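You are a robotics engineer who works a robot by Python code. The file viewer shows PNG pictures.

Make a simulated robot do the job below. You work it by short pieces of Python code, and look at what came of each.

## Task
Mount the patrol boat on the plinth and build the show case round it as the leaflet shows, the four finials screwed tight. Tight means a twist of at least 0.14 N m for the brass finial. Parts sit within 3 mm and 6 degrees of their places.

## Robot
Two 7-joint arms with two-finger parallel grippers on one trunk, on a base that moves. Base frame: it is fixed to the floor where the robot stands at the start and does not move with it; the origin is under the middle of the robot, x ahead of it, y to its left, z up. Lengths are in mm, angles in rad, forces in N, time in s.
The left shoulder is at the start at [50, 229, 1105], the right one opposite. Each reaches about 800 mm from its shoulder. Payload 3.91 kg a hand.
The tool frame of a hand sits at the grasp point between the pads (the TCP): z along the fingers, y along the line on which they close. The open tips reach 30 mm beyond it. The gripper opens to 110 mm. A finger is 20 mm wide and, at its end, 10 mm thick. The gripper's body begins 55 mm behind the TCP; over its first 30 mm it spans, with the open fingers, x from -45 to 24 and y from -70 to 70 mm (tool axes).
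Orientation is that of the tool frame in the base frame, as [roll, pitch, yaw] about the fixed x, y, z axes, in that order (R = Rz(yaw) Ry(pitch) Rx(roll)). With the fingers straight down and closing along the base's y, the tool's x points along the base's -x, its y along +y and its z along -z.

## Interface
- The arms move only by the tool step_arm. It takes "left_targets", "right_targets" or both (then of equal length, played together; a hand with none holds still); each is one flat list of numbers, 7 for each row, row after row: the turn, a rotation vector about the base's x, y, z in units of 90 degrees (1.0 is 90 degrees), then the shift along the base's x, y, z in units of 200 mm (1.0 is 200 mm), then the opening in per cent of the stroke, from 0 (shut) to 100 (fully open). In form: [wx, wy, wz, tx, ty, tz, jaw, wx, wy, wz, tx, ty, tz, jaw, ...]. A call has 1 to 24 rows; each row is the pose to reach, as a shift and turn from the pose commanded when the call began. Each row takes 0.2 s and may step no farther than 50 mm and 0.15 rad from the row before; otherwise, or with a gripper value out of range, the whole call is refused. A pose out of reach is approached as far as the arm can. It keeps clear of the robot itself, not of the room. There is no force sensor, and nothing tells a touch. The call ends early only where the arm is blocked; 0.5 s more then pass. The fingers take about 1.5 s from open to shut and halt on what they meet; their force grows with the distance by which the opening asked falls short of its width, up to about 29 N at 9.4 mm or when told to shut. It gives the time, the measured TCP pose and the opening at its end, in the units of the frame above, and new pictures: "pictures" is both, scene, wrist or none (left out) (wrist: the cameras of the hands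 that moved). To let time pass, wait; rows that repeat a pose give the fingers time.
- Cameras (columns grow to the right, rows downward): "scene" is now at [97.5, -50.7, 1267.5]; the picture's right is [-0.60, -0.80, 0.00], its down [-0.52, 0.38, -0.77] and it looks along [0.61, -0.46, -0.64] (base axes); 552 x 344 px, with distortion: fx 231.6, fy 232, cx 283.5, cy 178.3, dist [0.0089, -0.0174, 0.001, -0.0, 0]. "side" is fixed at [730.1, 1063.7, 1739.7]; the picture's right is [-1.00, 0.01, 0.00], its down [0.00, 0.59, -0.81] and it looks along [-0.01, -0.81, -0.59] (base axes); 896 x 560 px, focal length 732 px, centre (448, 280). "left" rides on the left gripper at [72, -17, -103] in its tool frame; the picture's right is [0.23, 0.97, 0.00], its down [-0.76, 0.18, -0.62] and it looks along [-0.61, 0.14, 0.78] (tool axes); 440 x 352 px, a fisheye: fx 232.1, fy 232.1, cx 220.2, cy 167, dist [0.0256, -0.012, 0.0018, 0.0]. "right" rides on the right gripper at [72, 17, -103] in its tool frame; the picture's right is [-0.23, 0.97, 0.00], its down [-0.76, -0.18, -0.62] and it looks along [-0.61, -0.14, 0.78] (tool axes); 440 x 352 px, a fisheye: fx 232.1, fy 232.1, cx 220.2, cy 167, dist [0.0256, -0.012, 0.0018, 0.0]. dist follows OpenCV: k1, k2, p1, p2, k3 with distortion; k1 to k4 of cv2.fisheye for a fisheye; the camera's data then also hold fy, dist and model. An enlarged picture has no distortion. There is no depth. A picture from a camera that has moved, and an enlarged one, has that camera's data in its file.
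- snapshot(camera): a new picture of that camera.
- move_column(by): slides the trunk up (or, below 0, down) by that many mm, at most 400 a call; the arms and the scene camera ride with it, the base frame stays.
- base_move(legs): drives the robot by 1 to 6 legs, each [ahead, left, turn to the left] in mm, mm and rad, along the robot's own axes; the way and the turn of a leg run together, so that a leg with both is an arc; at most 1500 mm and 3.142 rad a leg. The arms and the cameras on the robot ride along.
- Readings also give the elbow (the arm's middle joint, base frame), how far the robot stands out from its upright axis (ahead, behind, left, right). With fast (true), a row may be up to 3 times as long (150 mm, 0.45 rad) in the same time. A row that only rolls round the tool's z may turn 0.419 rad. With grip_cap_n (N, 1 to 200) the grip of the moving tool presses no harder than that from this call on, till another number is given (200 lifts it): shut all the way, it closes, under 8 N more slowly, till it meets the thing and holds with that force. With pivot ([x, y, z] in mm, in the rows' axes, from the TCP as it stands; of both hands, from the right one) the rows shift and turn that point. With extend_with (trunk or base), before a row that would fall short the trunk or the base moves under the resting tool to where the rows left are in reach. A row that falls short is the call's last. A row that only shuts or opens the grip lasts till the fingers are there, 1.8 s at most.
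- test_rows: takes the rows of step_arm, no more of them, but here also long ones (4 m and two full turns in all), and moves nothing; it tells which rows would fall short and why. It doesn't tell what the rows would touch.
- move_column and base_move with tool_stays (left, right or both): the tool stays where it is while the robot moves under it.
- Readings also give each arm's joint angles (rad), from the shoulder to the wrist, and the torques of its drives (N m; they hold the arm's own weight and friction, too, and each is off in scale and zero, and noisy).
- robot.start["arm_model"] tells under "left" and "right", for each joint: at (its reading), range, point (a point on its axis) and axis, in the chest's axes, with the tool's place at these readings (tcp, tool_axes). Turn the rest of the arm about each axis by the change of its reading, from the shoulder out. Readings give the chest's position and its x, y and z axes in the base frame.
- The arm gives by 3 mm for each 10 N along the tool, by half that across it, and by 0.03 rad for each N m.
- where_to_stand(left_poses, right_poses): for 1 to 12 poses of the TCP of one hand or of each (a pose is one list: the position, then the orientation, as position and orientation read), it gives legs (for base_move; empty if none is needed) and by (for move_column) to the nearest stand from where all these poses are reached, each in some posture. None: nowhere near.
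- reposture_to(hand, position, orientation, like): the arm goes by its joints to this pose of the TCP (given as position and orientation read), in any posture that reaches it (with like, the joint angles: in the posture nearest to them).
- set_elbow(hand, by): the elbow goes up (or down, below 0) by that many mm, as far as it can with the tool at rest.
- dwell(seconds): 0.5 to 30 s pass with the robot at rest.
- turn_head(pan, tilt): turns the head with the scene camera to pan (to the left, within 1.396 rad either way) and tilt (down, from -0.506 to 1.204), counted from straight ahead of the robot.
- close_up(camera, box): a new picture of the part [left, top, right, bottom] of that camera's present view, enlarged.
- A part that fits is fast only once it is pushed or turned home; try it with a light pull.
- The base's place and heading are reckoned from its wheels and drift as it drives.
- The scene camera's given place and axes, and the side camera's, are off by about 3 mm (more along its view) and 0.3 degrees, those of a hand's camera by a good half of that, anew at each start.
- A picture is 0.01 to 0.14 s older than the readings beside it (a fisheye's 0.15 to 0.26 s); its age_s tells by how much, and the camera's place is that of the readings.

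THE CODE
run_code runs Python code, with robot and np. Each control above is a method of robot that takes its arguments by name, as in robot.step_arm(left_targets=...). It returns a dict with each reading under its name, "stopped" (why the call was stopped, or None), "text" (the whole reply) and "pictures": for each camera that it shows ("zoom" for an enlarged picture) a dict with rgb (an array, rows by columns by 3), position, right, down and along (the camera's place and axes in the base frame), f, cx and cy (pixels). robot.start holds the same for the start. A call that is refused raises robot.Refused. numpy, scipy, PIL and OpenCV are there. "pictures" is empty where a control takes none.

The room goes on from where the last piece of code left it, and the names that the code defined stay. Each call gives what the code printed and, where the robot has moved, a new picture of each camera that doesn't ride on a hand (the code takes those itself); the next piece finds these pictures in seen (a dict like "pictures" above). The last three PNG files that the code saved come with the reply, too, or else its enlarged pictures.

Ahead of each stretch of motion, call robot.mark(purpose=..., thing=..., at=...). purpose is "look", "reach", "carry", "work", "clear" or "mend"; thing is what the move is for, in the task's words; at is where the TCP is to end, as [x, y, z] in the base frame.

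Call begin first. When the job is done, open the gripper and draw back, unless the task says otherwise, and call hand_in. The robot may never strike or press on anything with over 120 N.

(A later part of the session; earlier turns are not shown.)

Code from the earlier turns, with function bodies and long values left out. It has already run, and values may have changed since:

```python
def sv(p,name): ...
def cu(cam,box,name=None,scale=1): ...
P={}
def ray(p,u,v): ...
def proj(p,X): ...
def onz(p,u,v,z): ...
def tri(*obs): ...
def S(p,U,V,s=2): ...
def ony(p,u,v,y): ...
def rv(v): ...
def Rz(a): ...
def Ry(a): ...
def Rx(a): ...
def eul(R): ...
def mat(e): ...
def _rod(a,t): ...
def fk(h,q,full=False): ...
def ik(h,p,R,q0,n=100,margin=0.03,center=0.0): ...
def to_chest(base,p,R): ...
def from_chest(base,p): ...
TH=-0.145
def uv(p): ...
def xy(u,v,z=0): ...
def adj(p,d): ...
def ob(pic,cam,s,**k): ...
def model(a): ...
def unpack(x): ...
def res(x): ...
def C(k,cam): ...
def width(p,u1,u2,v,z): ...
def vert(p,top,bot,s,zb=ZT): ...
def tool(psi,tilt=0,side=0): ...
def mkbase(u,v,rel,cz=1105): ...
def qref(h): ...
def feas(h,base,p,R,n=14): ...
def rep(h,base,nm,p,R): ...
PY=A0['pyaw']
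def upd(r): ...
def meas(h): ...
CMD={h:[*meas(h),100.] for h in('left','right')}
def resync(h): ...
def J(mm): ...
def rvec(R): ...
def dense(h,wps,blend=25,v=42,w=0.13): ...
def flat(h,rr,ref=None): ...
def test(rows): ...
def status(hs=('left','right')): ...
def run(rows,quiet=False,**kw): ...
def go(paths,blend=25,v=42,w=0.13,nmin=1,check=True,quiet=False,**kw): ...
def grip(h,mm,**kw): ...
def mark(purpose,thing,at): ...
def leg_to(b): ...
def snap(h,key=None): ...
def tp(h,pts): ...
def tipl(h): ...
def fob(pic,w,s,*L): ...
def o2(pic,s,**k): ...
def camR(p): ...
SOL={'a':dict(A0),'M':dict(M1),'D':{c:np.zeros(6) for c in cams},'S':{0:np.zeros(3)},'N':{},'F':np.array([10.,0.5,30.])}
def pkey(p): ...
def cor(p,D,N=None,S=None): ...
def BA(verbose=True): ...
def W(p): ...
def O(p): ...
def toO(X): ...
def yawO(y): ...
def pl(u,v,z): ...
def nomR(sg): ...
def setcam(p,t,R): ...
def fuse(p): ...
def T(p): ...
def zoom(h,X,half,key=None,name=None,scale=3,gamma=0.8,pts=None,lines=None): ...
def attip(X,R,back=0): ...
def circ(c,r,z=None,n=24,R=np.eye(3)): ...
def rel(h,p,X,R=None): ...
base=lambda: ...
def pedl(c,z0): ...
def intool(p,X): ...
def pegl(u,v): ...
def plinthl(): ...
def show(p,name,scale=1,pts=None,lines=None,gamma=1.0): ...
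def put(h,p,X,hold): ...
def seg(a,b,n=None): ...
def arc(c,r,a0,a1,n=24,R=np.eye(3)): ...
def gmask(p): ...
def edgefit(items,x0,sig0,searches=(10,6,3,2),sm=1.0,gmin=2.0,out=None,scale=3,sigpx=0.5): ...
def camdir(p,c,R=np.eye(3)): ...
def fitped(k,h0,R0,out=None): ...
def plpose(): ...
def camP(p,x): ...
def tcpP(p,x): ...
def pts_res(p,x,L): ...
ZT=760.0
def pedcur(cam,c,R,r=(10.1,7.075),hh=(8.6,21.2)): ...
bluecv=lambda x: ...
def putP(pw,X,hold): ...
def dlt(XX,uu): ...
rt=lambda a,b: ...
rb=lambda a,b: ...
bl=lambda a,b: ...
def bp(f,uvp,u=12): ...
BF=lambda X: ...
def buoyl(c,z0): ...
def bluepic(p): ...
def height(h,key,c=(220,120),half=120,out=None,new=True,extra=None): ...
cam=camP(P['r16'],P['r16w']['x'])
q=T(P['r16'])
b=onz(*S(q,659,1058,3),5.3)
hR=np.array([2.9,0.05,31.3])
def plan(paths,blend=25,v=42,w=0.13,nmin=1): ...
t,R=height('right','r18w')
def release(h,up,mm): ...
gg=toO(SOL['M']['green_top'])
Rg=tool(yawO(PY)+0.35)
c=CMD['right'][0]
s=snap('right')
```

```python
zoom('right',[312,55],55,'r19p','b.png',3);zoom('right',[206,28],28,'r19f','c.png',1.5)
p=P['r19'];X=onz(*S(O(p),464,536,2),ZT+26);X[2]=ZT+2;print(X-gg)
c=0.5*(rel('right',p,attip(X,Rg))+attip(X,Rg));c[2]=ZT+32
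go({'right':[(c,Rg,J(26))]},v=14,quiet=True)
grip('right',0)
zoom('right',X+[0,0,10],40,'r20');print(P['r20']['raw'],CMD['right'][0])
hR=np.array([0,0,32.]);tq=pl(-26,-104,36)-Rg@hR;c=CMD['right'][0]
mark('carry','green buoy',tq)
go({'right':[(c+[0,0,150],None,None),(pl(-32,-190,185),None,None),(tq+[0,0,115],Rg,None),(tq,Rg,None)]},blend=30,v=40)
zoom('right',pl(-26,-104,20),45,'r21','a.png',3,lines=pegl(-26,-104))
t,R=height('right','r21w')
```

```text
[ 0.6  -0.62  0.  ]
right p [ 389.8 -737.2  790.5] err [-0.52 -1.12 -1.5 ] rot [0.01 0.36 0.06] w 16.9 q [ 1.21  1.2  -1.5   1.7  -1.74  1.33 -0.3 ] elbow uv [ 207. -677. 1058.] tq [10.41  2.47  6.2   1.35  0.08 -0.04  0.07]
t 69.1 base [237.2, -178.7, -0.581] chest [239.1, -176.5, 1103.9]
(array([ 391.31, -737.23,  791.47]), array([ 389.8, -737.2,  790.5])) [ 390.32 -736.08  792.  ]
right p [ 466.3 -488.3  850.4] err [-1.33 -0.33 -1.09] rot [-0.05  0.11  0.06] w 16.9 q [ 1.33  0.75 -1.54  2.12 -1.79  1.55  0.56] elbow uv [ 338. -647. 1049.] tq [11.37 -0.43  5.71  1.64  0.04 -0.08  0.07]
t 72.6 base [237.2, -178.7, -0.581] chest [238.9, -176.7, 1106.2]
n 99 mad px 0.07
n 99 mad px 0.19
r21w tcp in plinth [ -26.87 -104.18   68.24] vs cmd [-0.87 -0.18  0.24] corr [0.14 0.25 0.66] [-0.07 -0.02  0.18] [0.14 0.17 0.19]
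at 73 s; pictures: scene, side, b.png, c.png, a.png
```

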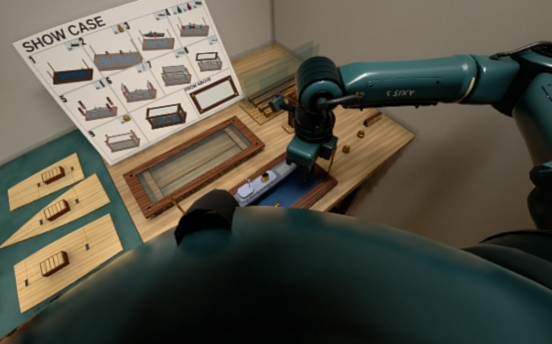

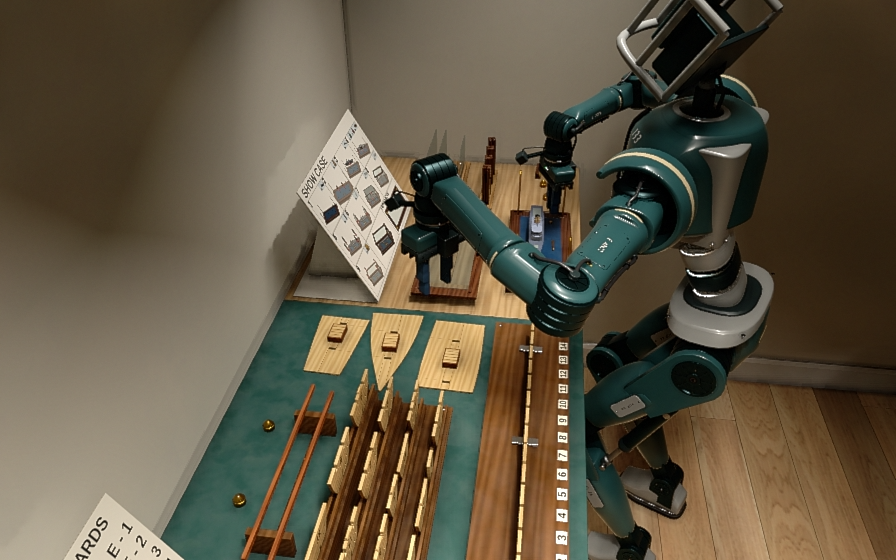

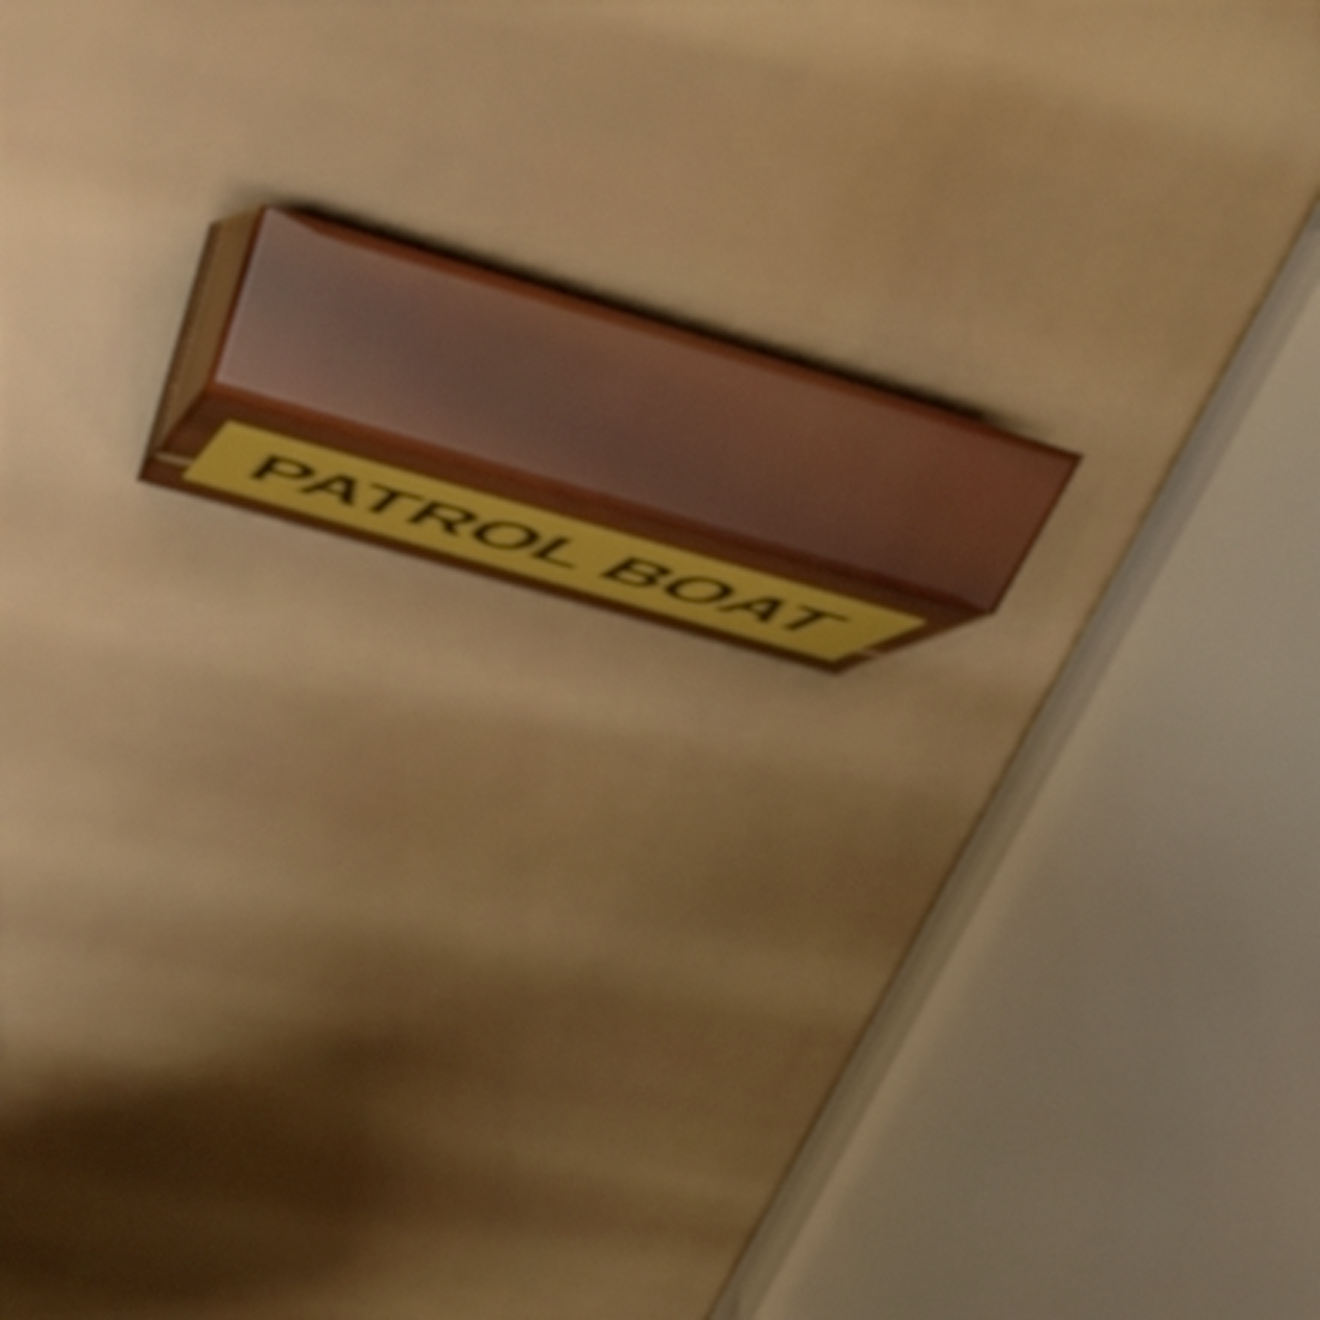

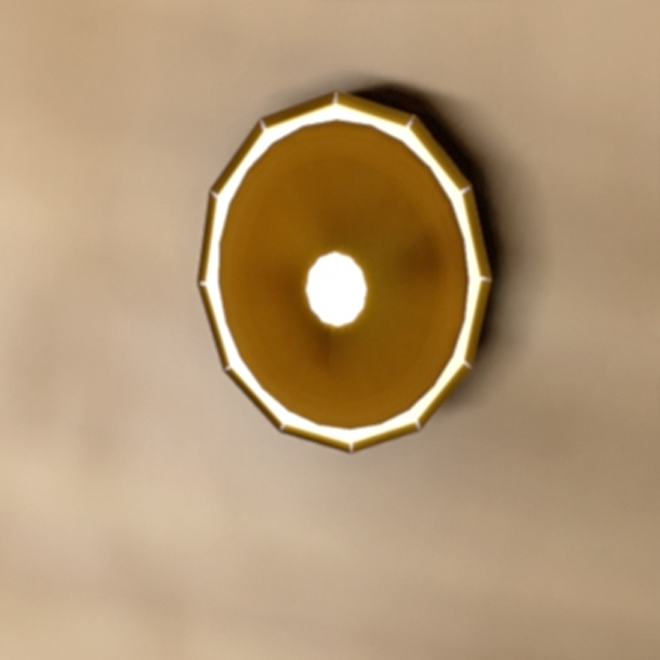

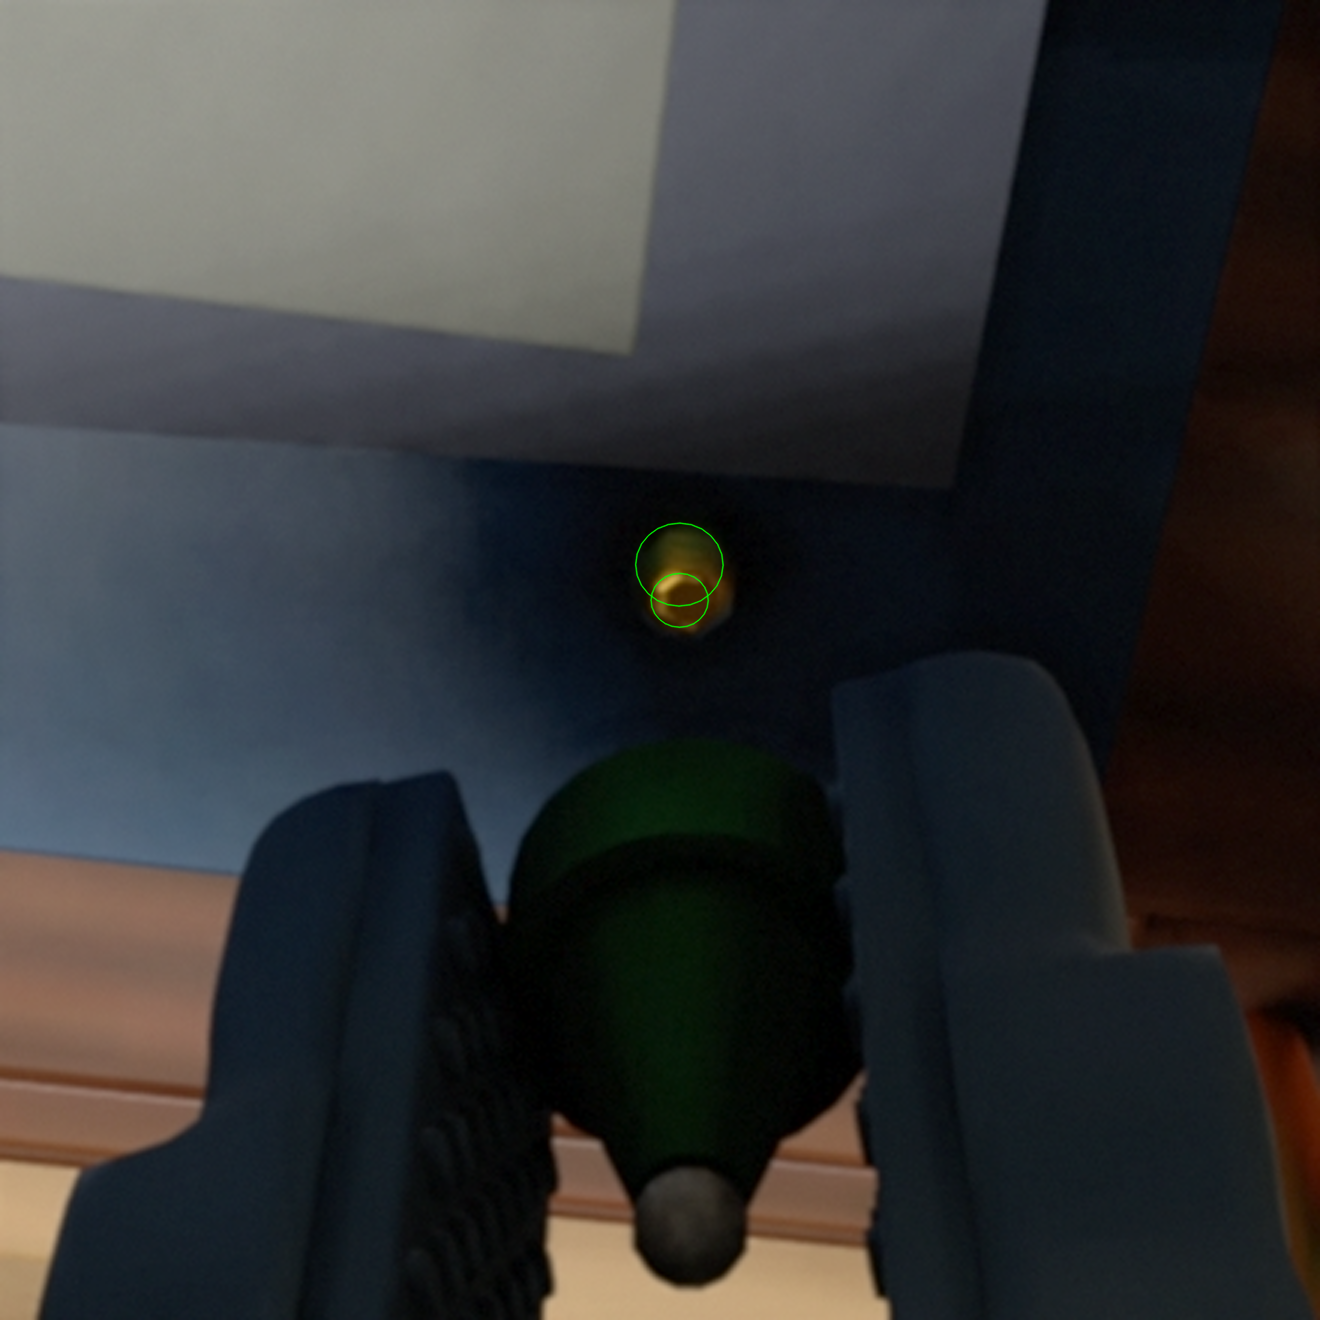

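```python
q=T(P['r21']);b=onz(*S(q,690,1226,3),31.5-26);print(b,onz(*S(q,690,738,3),31.5))
cam=camP(P['r21'],P['r21w']['x']);pg=onz(*S(cam,684,599,3),5);print('peg',pg)
hR=np.array([b[0],b[1],31.5])
c=putP(P['r21w'],[(pg[0]-26)/2,(pg[1]-104)/2,0],hR);print(c-CMD['right'][0])
mark('carry','green buoy',c)
go({'right':[(c+[0,0,9],None,None,11),(c+[0,0,-4],None,None,3.5)]},blend=2)
t,R=height('right','r22w');print('buoy',t+R@hR)
cp=O(P['r19p'])
for z in(15,16,17): print(z,[uv(onz(*S(cp,*q,3),ZT+z))[:2] for q in((266,207),(1083,456),(994,611),(212,383))])
print([uv(onz(*S(cp,*q,3),ZT))[:2] for q in((214,224),(138,479),(835,674))],'table edge',[uv(onz(*S(cp,*q,3),ZT))[:2] for q in((1310,205),(712,1310))])
print('tri',uv(toO(tri(S(W(P['r19p']),212,383,3),S(W(P['sd2']),473,288,1),S(W(P['r0b']),494,711,3))[0])))
```

```text
[-1.3 -0.3  5.5] [ 8.06  1.97 31.5 ]
peg [ -25.95 -104.12    5.  ]
[  2.29   0.06 -36.74]
right p [ 472.6 -488.3  817.8] err [ 2.68 -0.39  7.06] rot [-0.23 -0.17  0.18] w 17.0 q [ 1.27  0.73 -1.57  2.07 -1.87  1.5   0.54] elbow uv [ 344. -643. 1034.] tq [ 5.46  0.52  0.81  0.75  0.17 -0.37  0.06]
t 74.5 base [237.2, -178.7, -0.581] chest [238.8, -175.8, 1107.0]
n 84 mad px 0.07
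n 83 mad px 0.13
r22w tcp in plinth [ -21.49 -103.04   34.7 ] vs cmd [2.24 0.63 7.44] corr [-0.22  0.81  0.06] [-0.   -0.02 -0.1 ] [0.07 0.12 0.15]
buoy [ -22.68 -103.27    3.19]
15 [array([ 581.18, -690.31]), array([ 577.51, -753.64]), array([ 567.9 , -752.96]), array([ 571.69, -689.68])]
16 [array([ 581.08, -690.1 ]), array([ 577.43, -753.01]), array([ 567.89, -752.34]), array([ 571.66, -689.47])]
17 [array([ 580.98, -689.89]), array([ 577.36, -752.39]), array([ 567.88, -751.72]), array([ 571.62, -689.27])]
[array([ 581.15, -689.96]), array([ 565.55, -688.84]), array([ 561.88, -751.54])] table edge [array([ 594.73, -770.12]), array([ 506.45, -770.34])]
tri [ 571.67 -687.33  775.27]
at 75 s; pictures: scene, side, 235_zoom.png
```

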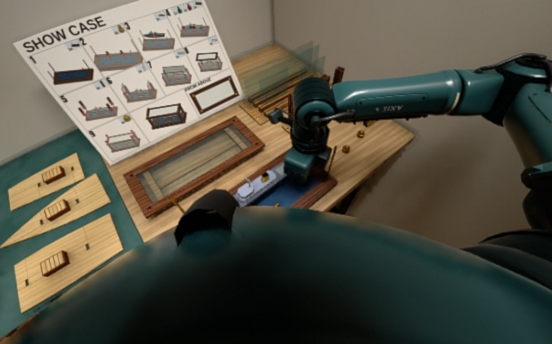

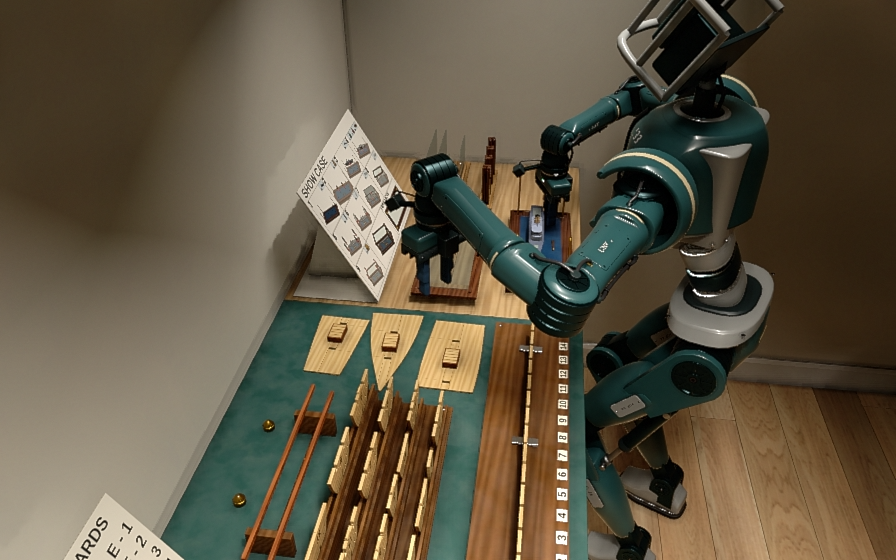

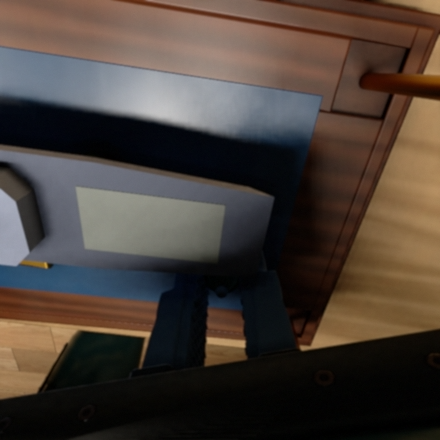

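```python
zoom('right',[220,160],50,'r22','a.png',3,gamma=0.5)
P['sdG']=cu('side',[520,185,590,245]);show(P['sdG'],'b.png',1.4,gamma=0.6)
P['scG']=cu('scene',[285,140,345,200]);show(P['scG'],'c.png',2.4,gamma=0.55)
```

```text
at 75 s; pictures: a.png, b.png, c.png
```

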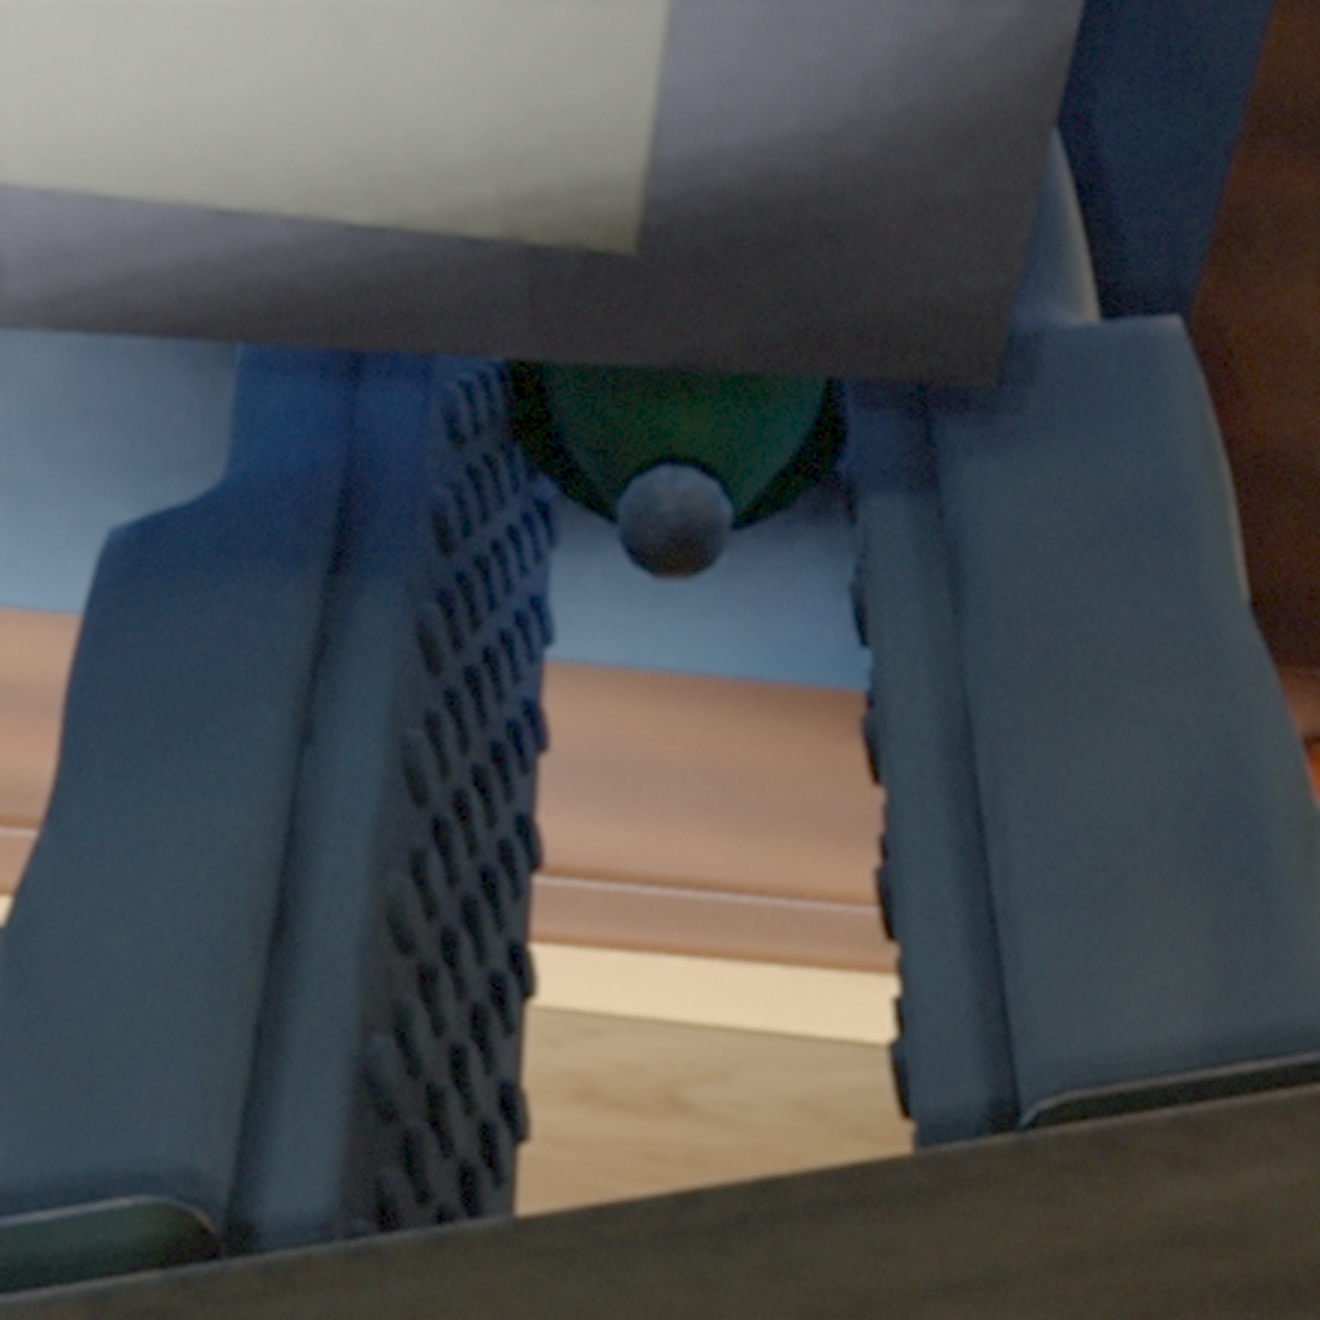

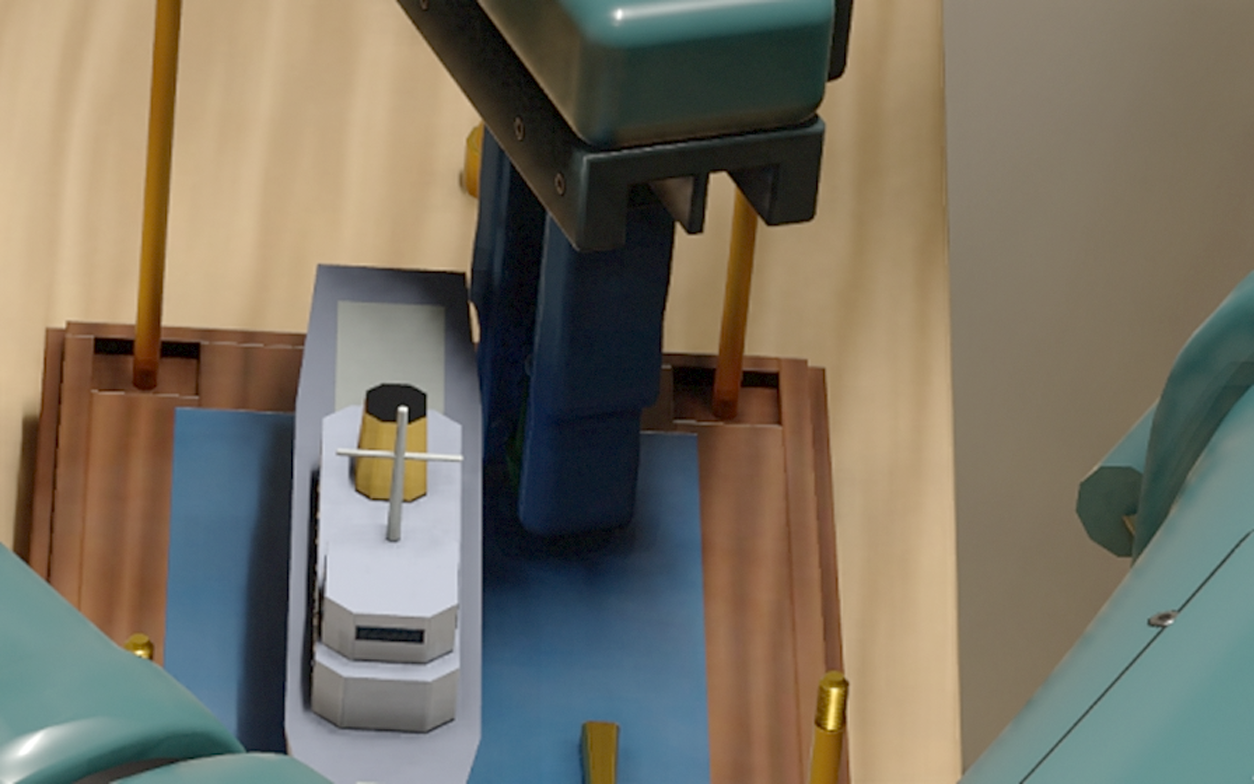

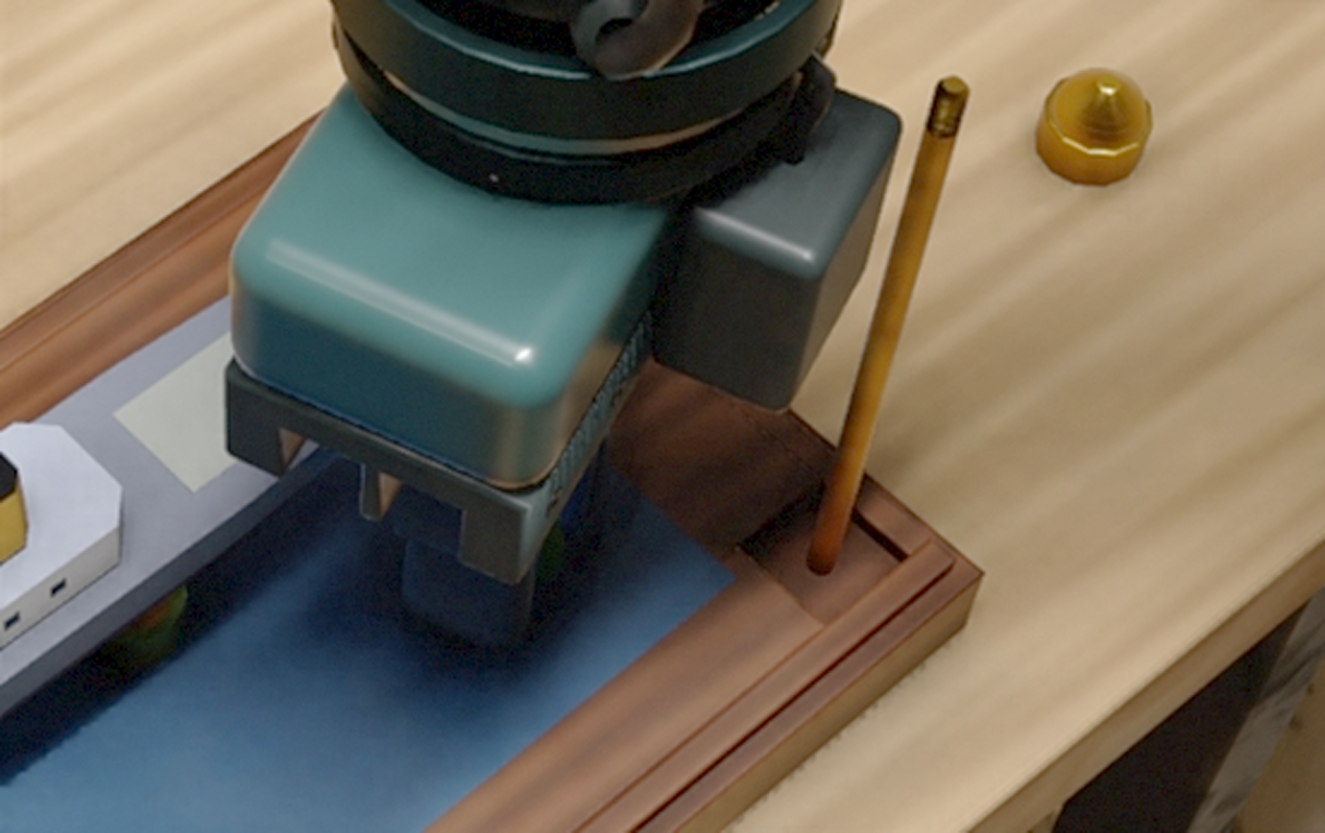

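```python
print('ball in tool',onz(*S(T(P['r22']),676,520,3),6.5))
Rp=plpose()[1]
def cmdP(X): return plpose()[0]+plpose()[1]@np.array(X,float)
c=CMD['right'][0];side_=cmdP([-30,-77,29.5])
mark('mend','green buoy',side_)
go({'right':[(c+[0,0,15],None,None,7),(side_+[0,0,13],None,None,12),(side_+[0,0,6],None,None,5),(side_,None,None,2.5)]},blend=4)
zoom('right',[220,160],50,'r23','a.png',3,gamma=0.5);t,R=height('right','r23w')
```

```text
ball in tool [ 1.3  -0.08  6.5 ]
right p [ 466.6 -462.2  814.3] err [-0.19 -1.51  1.31] rot [-0.03 -0.01  0.06] w 16.9 q [ 1.25  0.67 -1.58  2.11 -1.9   1.52  0.63] elbow uv [ 354. -630. 1027.] tq [ 9.61 -0.21  4.37  1.61  0.02 -0.17  0.06]
t 76.8 base [237.2, -178.7, -0.581] chest [239.2, -176.3, 1107.0]
n 88 mad px 0.07
n 88 mad px 0.28
r23w tcp in plinth [-29.81 -76.89  30.63] vs cmd [0.19 0.11 1.13] corr [-0.38  0.79 -0.07] [-0.04 -0.05  0.12] [0.07 0.16 0.14]
at 77 s; pictures: scene, side, a.png
```

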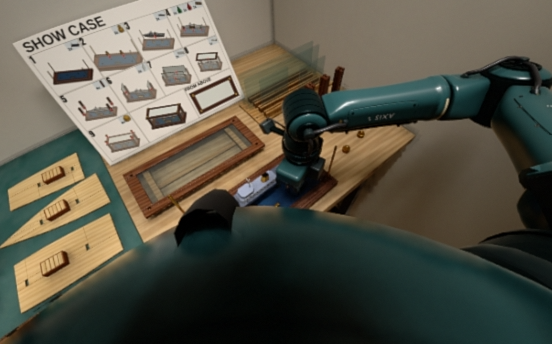

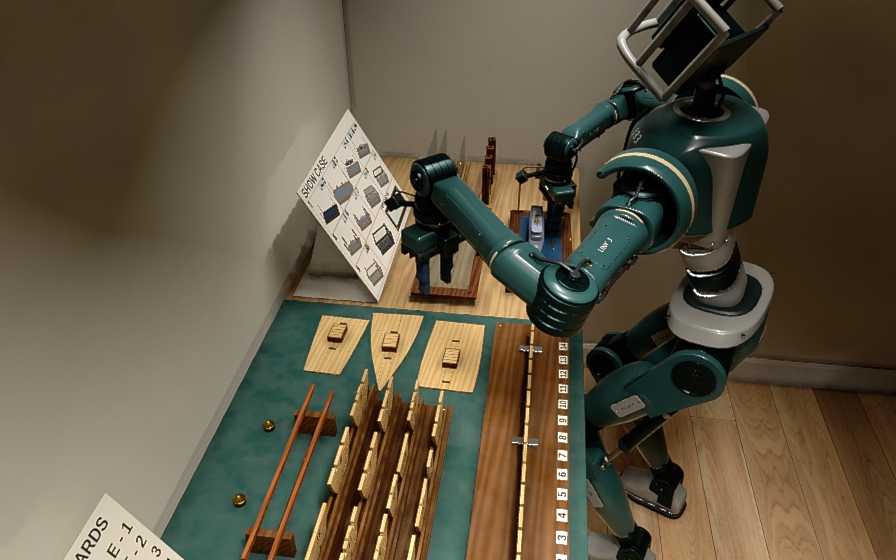

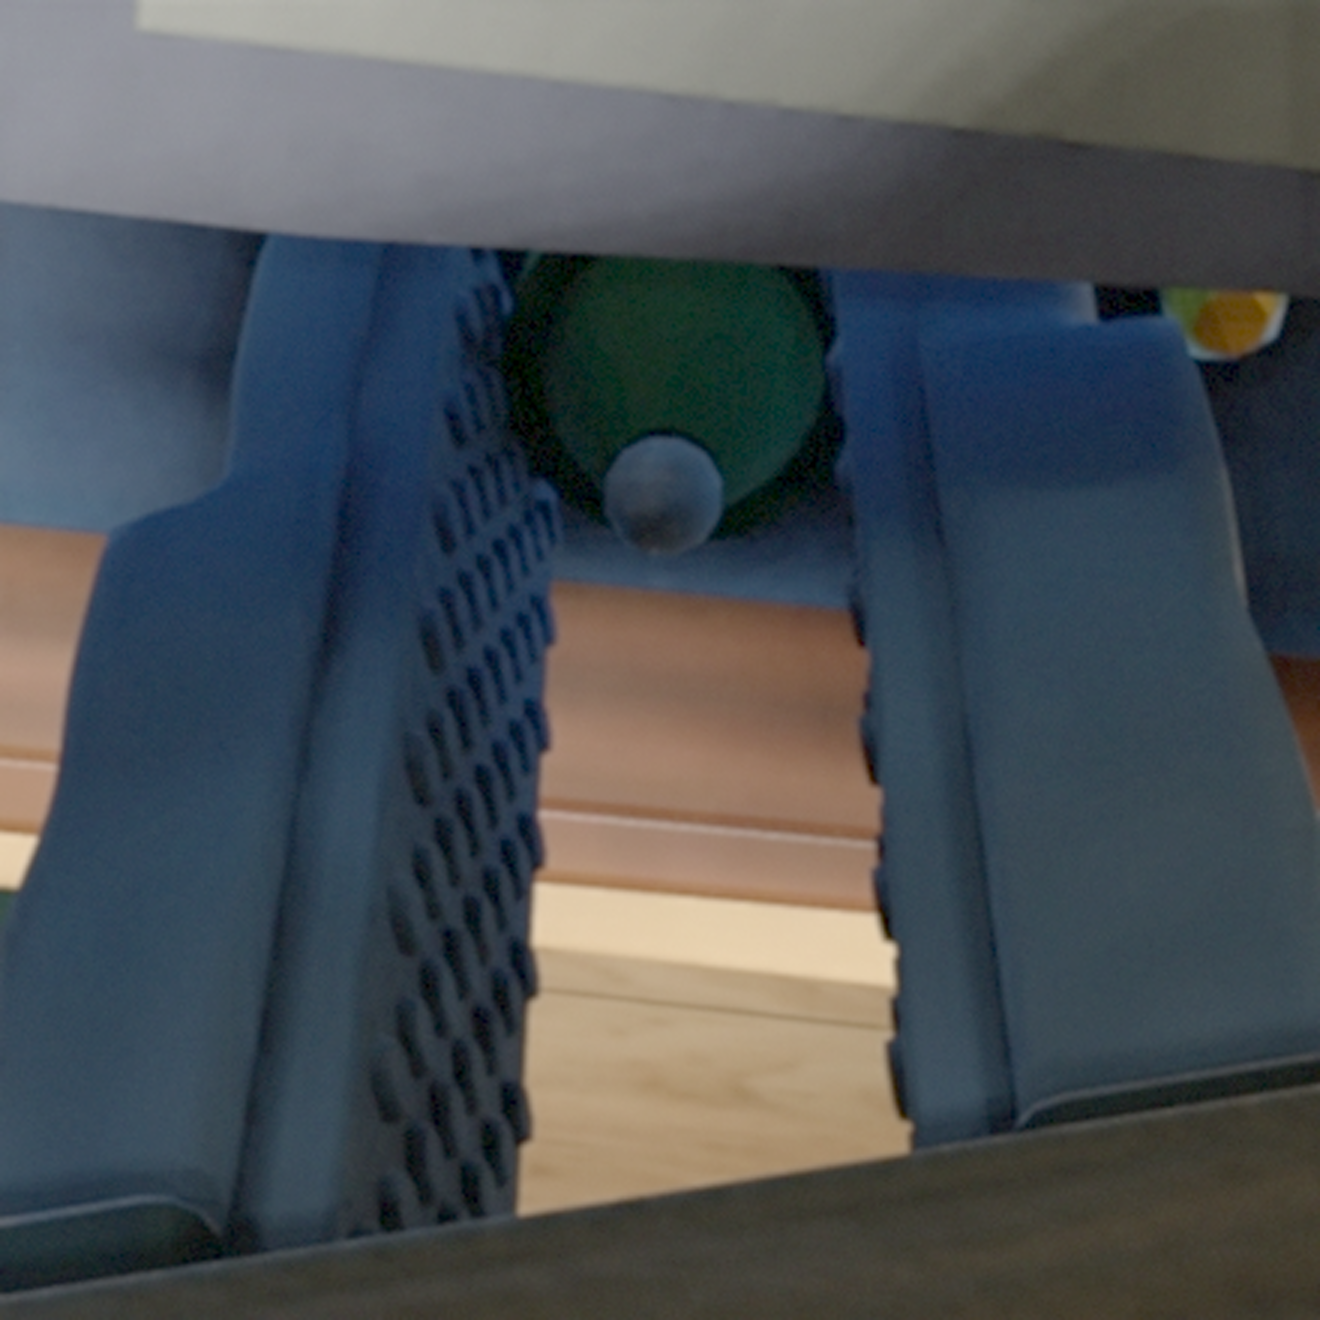

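```python
mark('mend','green buoy',side_)
c=cmdP([-30,-77,31.7]);R_=CMD['right'][1]
run({'right':[(c,R_,0)]},quiet=True);grip('right',23,quiet=True);grip('right',0)
c=cmdP([-25,-103.5,31.7+32])
go({'right':[(CMD['right'][0]+[0,0,16],None,None,9),(c,None,None,14)]},blend=6)
zoom('right',[220,140],50,'r24','a.png',3,gamma=0.5,lines=pegl(-26,-104));t,R=height('right','r24w')
```

```text
right p [ 466.6 -462.2  814.4] err [-0.19 -1.51 -0.79] rot [-0.06  0.1   0.  ] w 16.7 q [ 1.25  0.67 -1.58  2.11 -1.89  1.52  0.63] elbow uv [ 354. -630. 1027.] tq [11.38 -0.16  5.52  2.22  0.07 -0.03  0.09]
t 78.3 base [237.2, -178.7, -0.581] chest [239.9, -176.0, 1106.2]
right p [ 470.  -488.1  846.2] err [ 1.32 -0.51 -0.99] rot [-0.06  0.1   0.06] w 16.7 q [ 1.33  0.74 -1.55  2.11 -1.79  1.54  0.56] elbow uv [ 342. -645. 1049.] tq [11.8   0.29  5.75  1.62  0.13  0.01  0.06]
t 79.9 base [237.2, -178.7, -0.581] chest [239.9, -176.6, 1105.0]
n 93 mad px 0.07
n 92 mad px 0.17
r24w tcp in plinth [ -23.63 -101.84   62.64] vs cmd [ 1.37  1.66 -1.06] corr [ 0.07  1.42 -0.72] [-0.05 -0.02  0.12] [0.13 0.18 0.2 ]
at 80 s; pictures: scene, side, a.png
```

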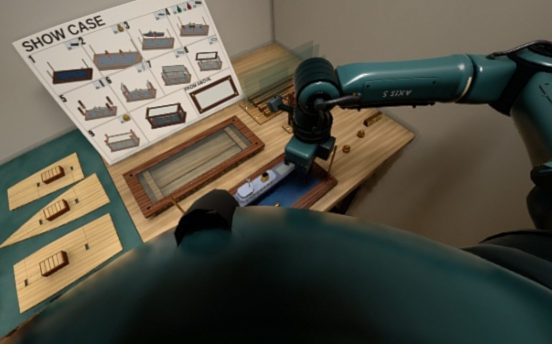

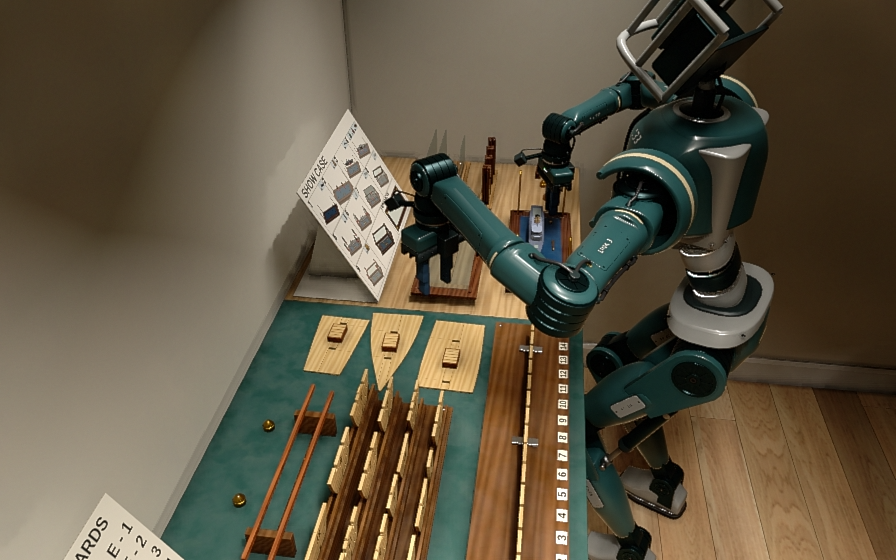

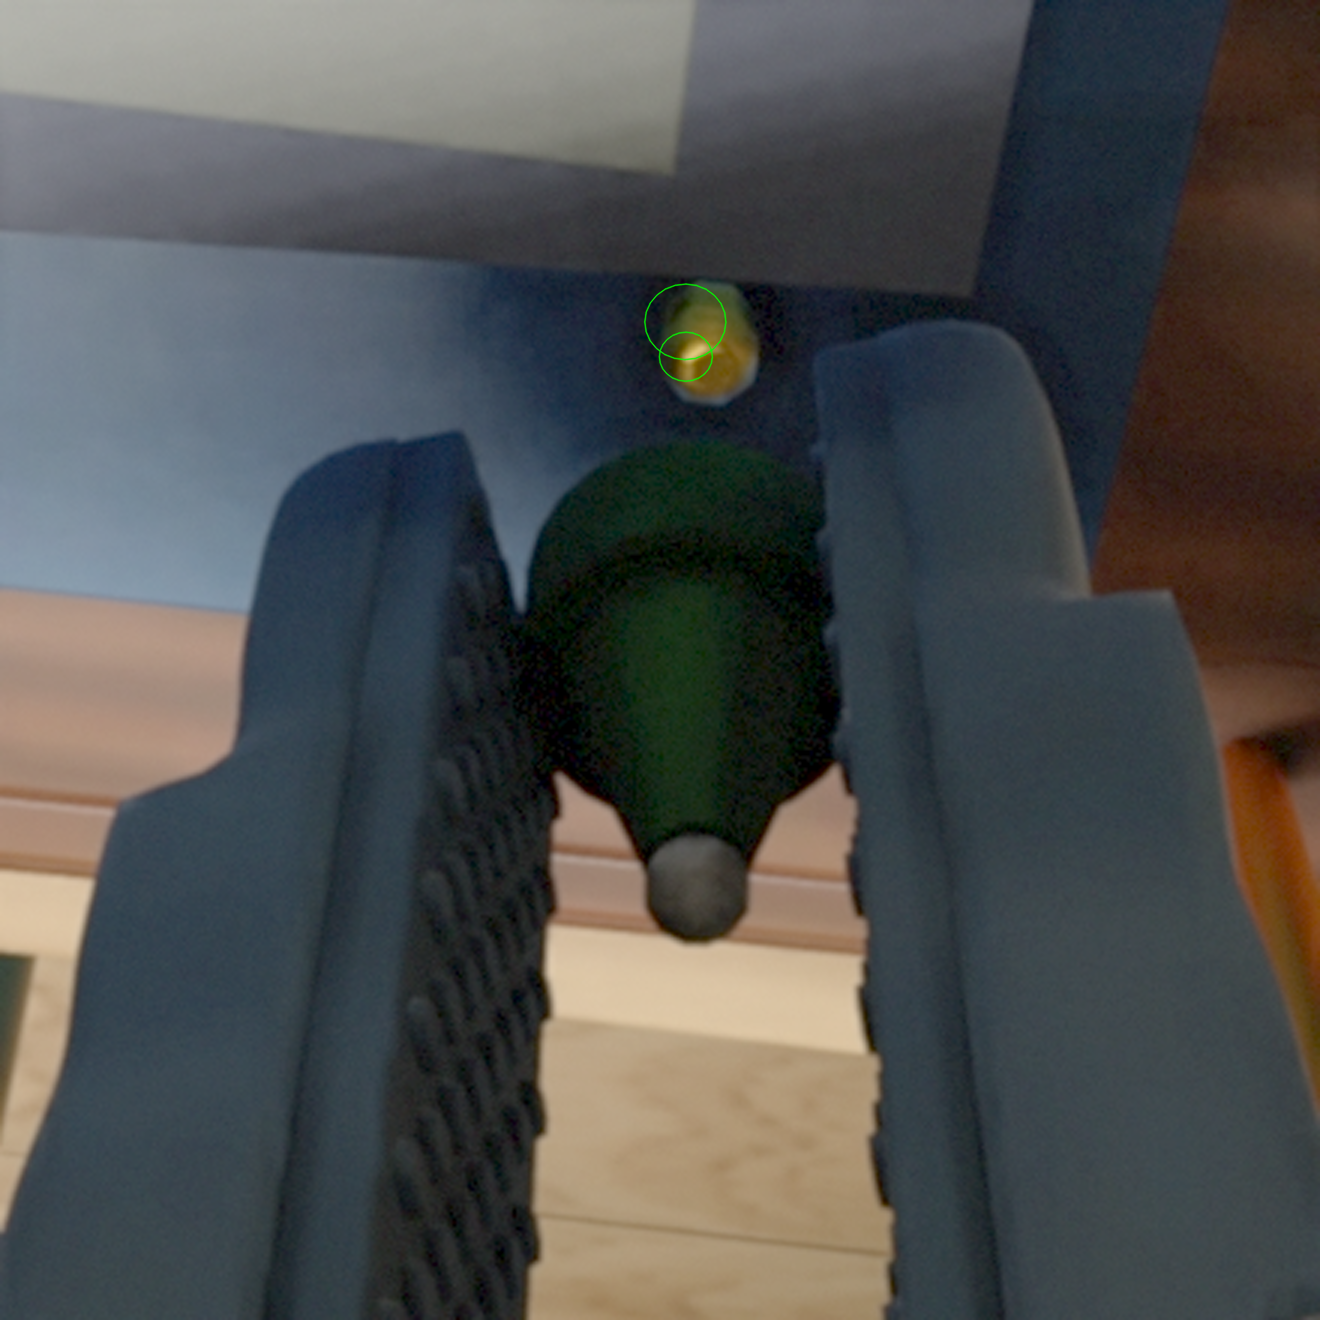

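```python
t,R=height('right','r24w2')
upd(robot.dwell(seconds=0.5));status(['right'])
t,R=height('right','r25w');zoom('right',[220,140],50,'r25','a.png',3,gamma=0.5);
```

```text
n 93 mad px 0.06
n 93 mad px 0.18
r24w2 tcp in plinth [ -23.62 -101.81   62.68] vs cmd [ 1.38  1.69 -1.02] corr [ 0.08  1.44 -0.68] [-0.07 -0.02  0.12] [0.13 0.17 0.19]
right p [ 470.  -488.1  846.1] err [ 1.32 -0.51 -1.09] rot [-0.06  0.1   0.  ] w 16.7 q [ 1.33  0.74 -1.55  2.11 -1.79  1.54  0.56] elbow uv [ 342. -645. 1049.] tq [11.49 -0.39  5.82  1.79  0.09 -0.04  0.09]
t 80.4 base [237.2, -178.7, -0.581] chest [239.9, -176.6, 1105.0]
n 94 mad px 0.06
n 95 mad px 0.15
r25w tcp in plinth [ -23.46 -102.63   63.21] vs cmd [ 1.54  0.87 -0.49] corr [ 0.23  0.65 -0.09] [-0.08 -0.01  0.14] [0.13 0.17 0.2 ]
at 80 s; pictures: scene, side, a.png
```

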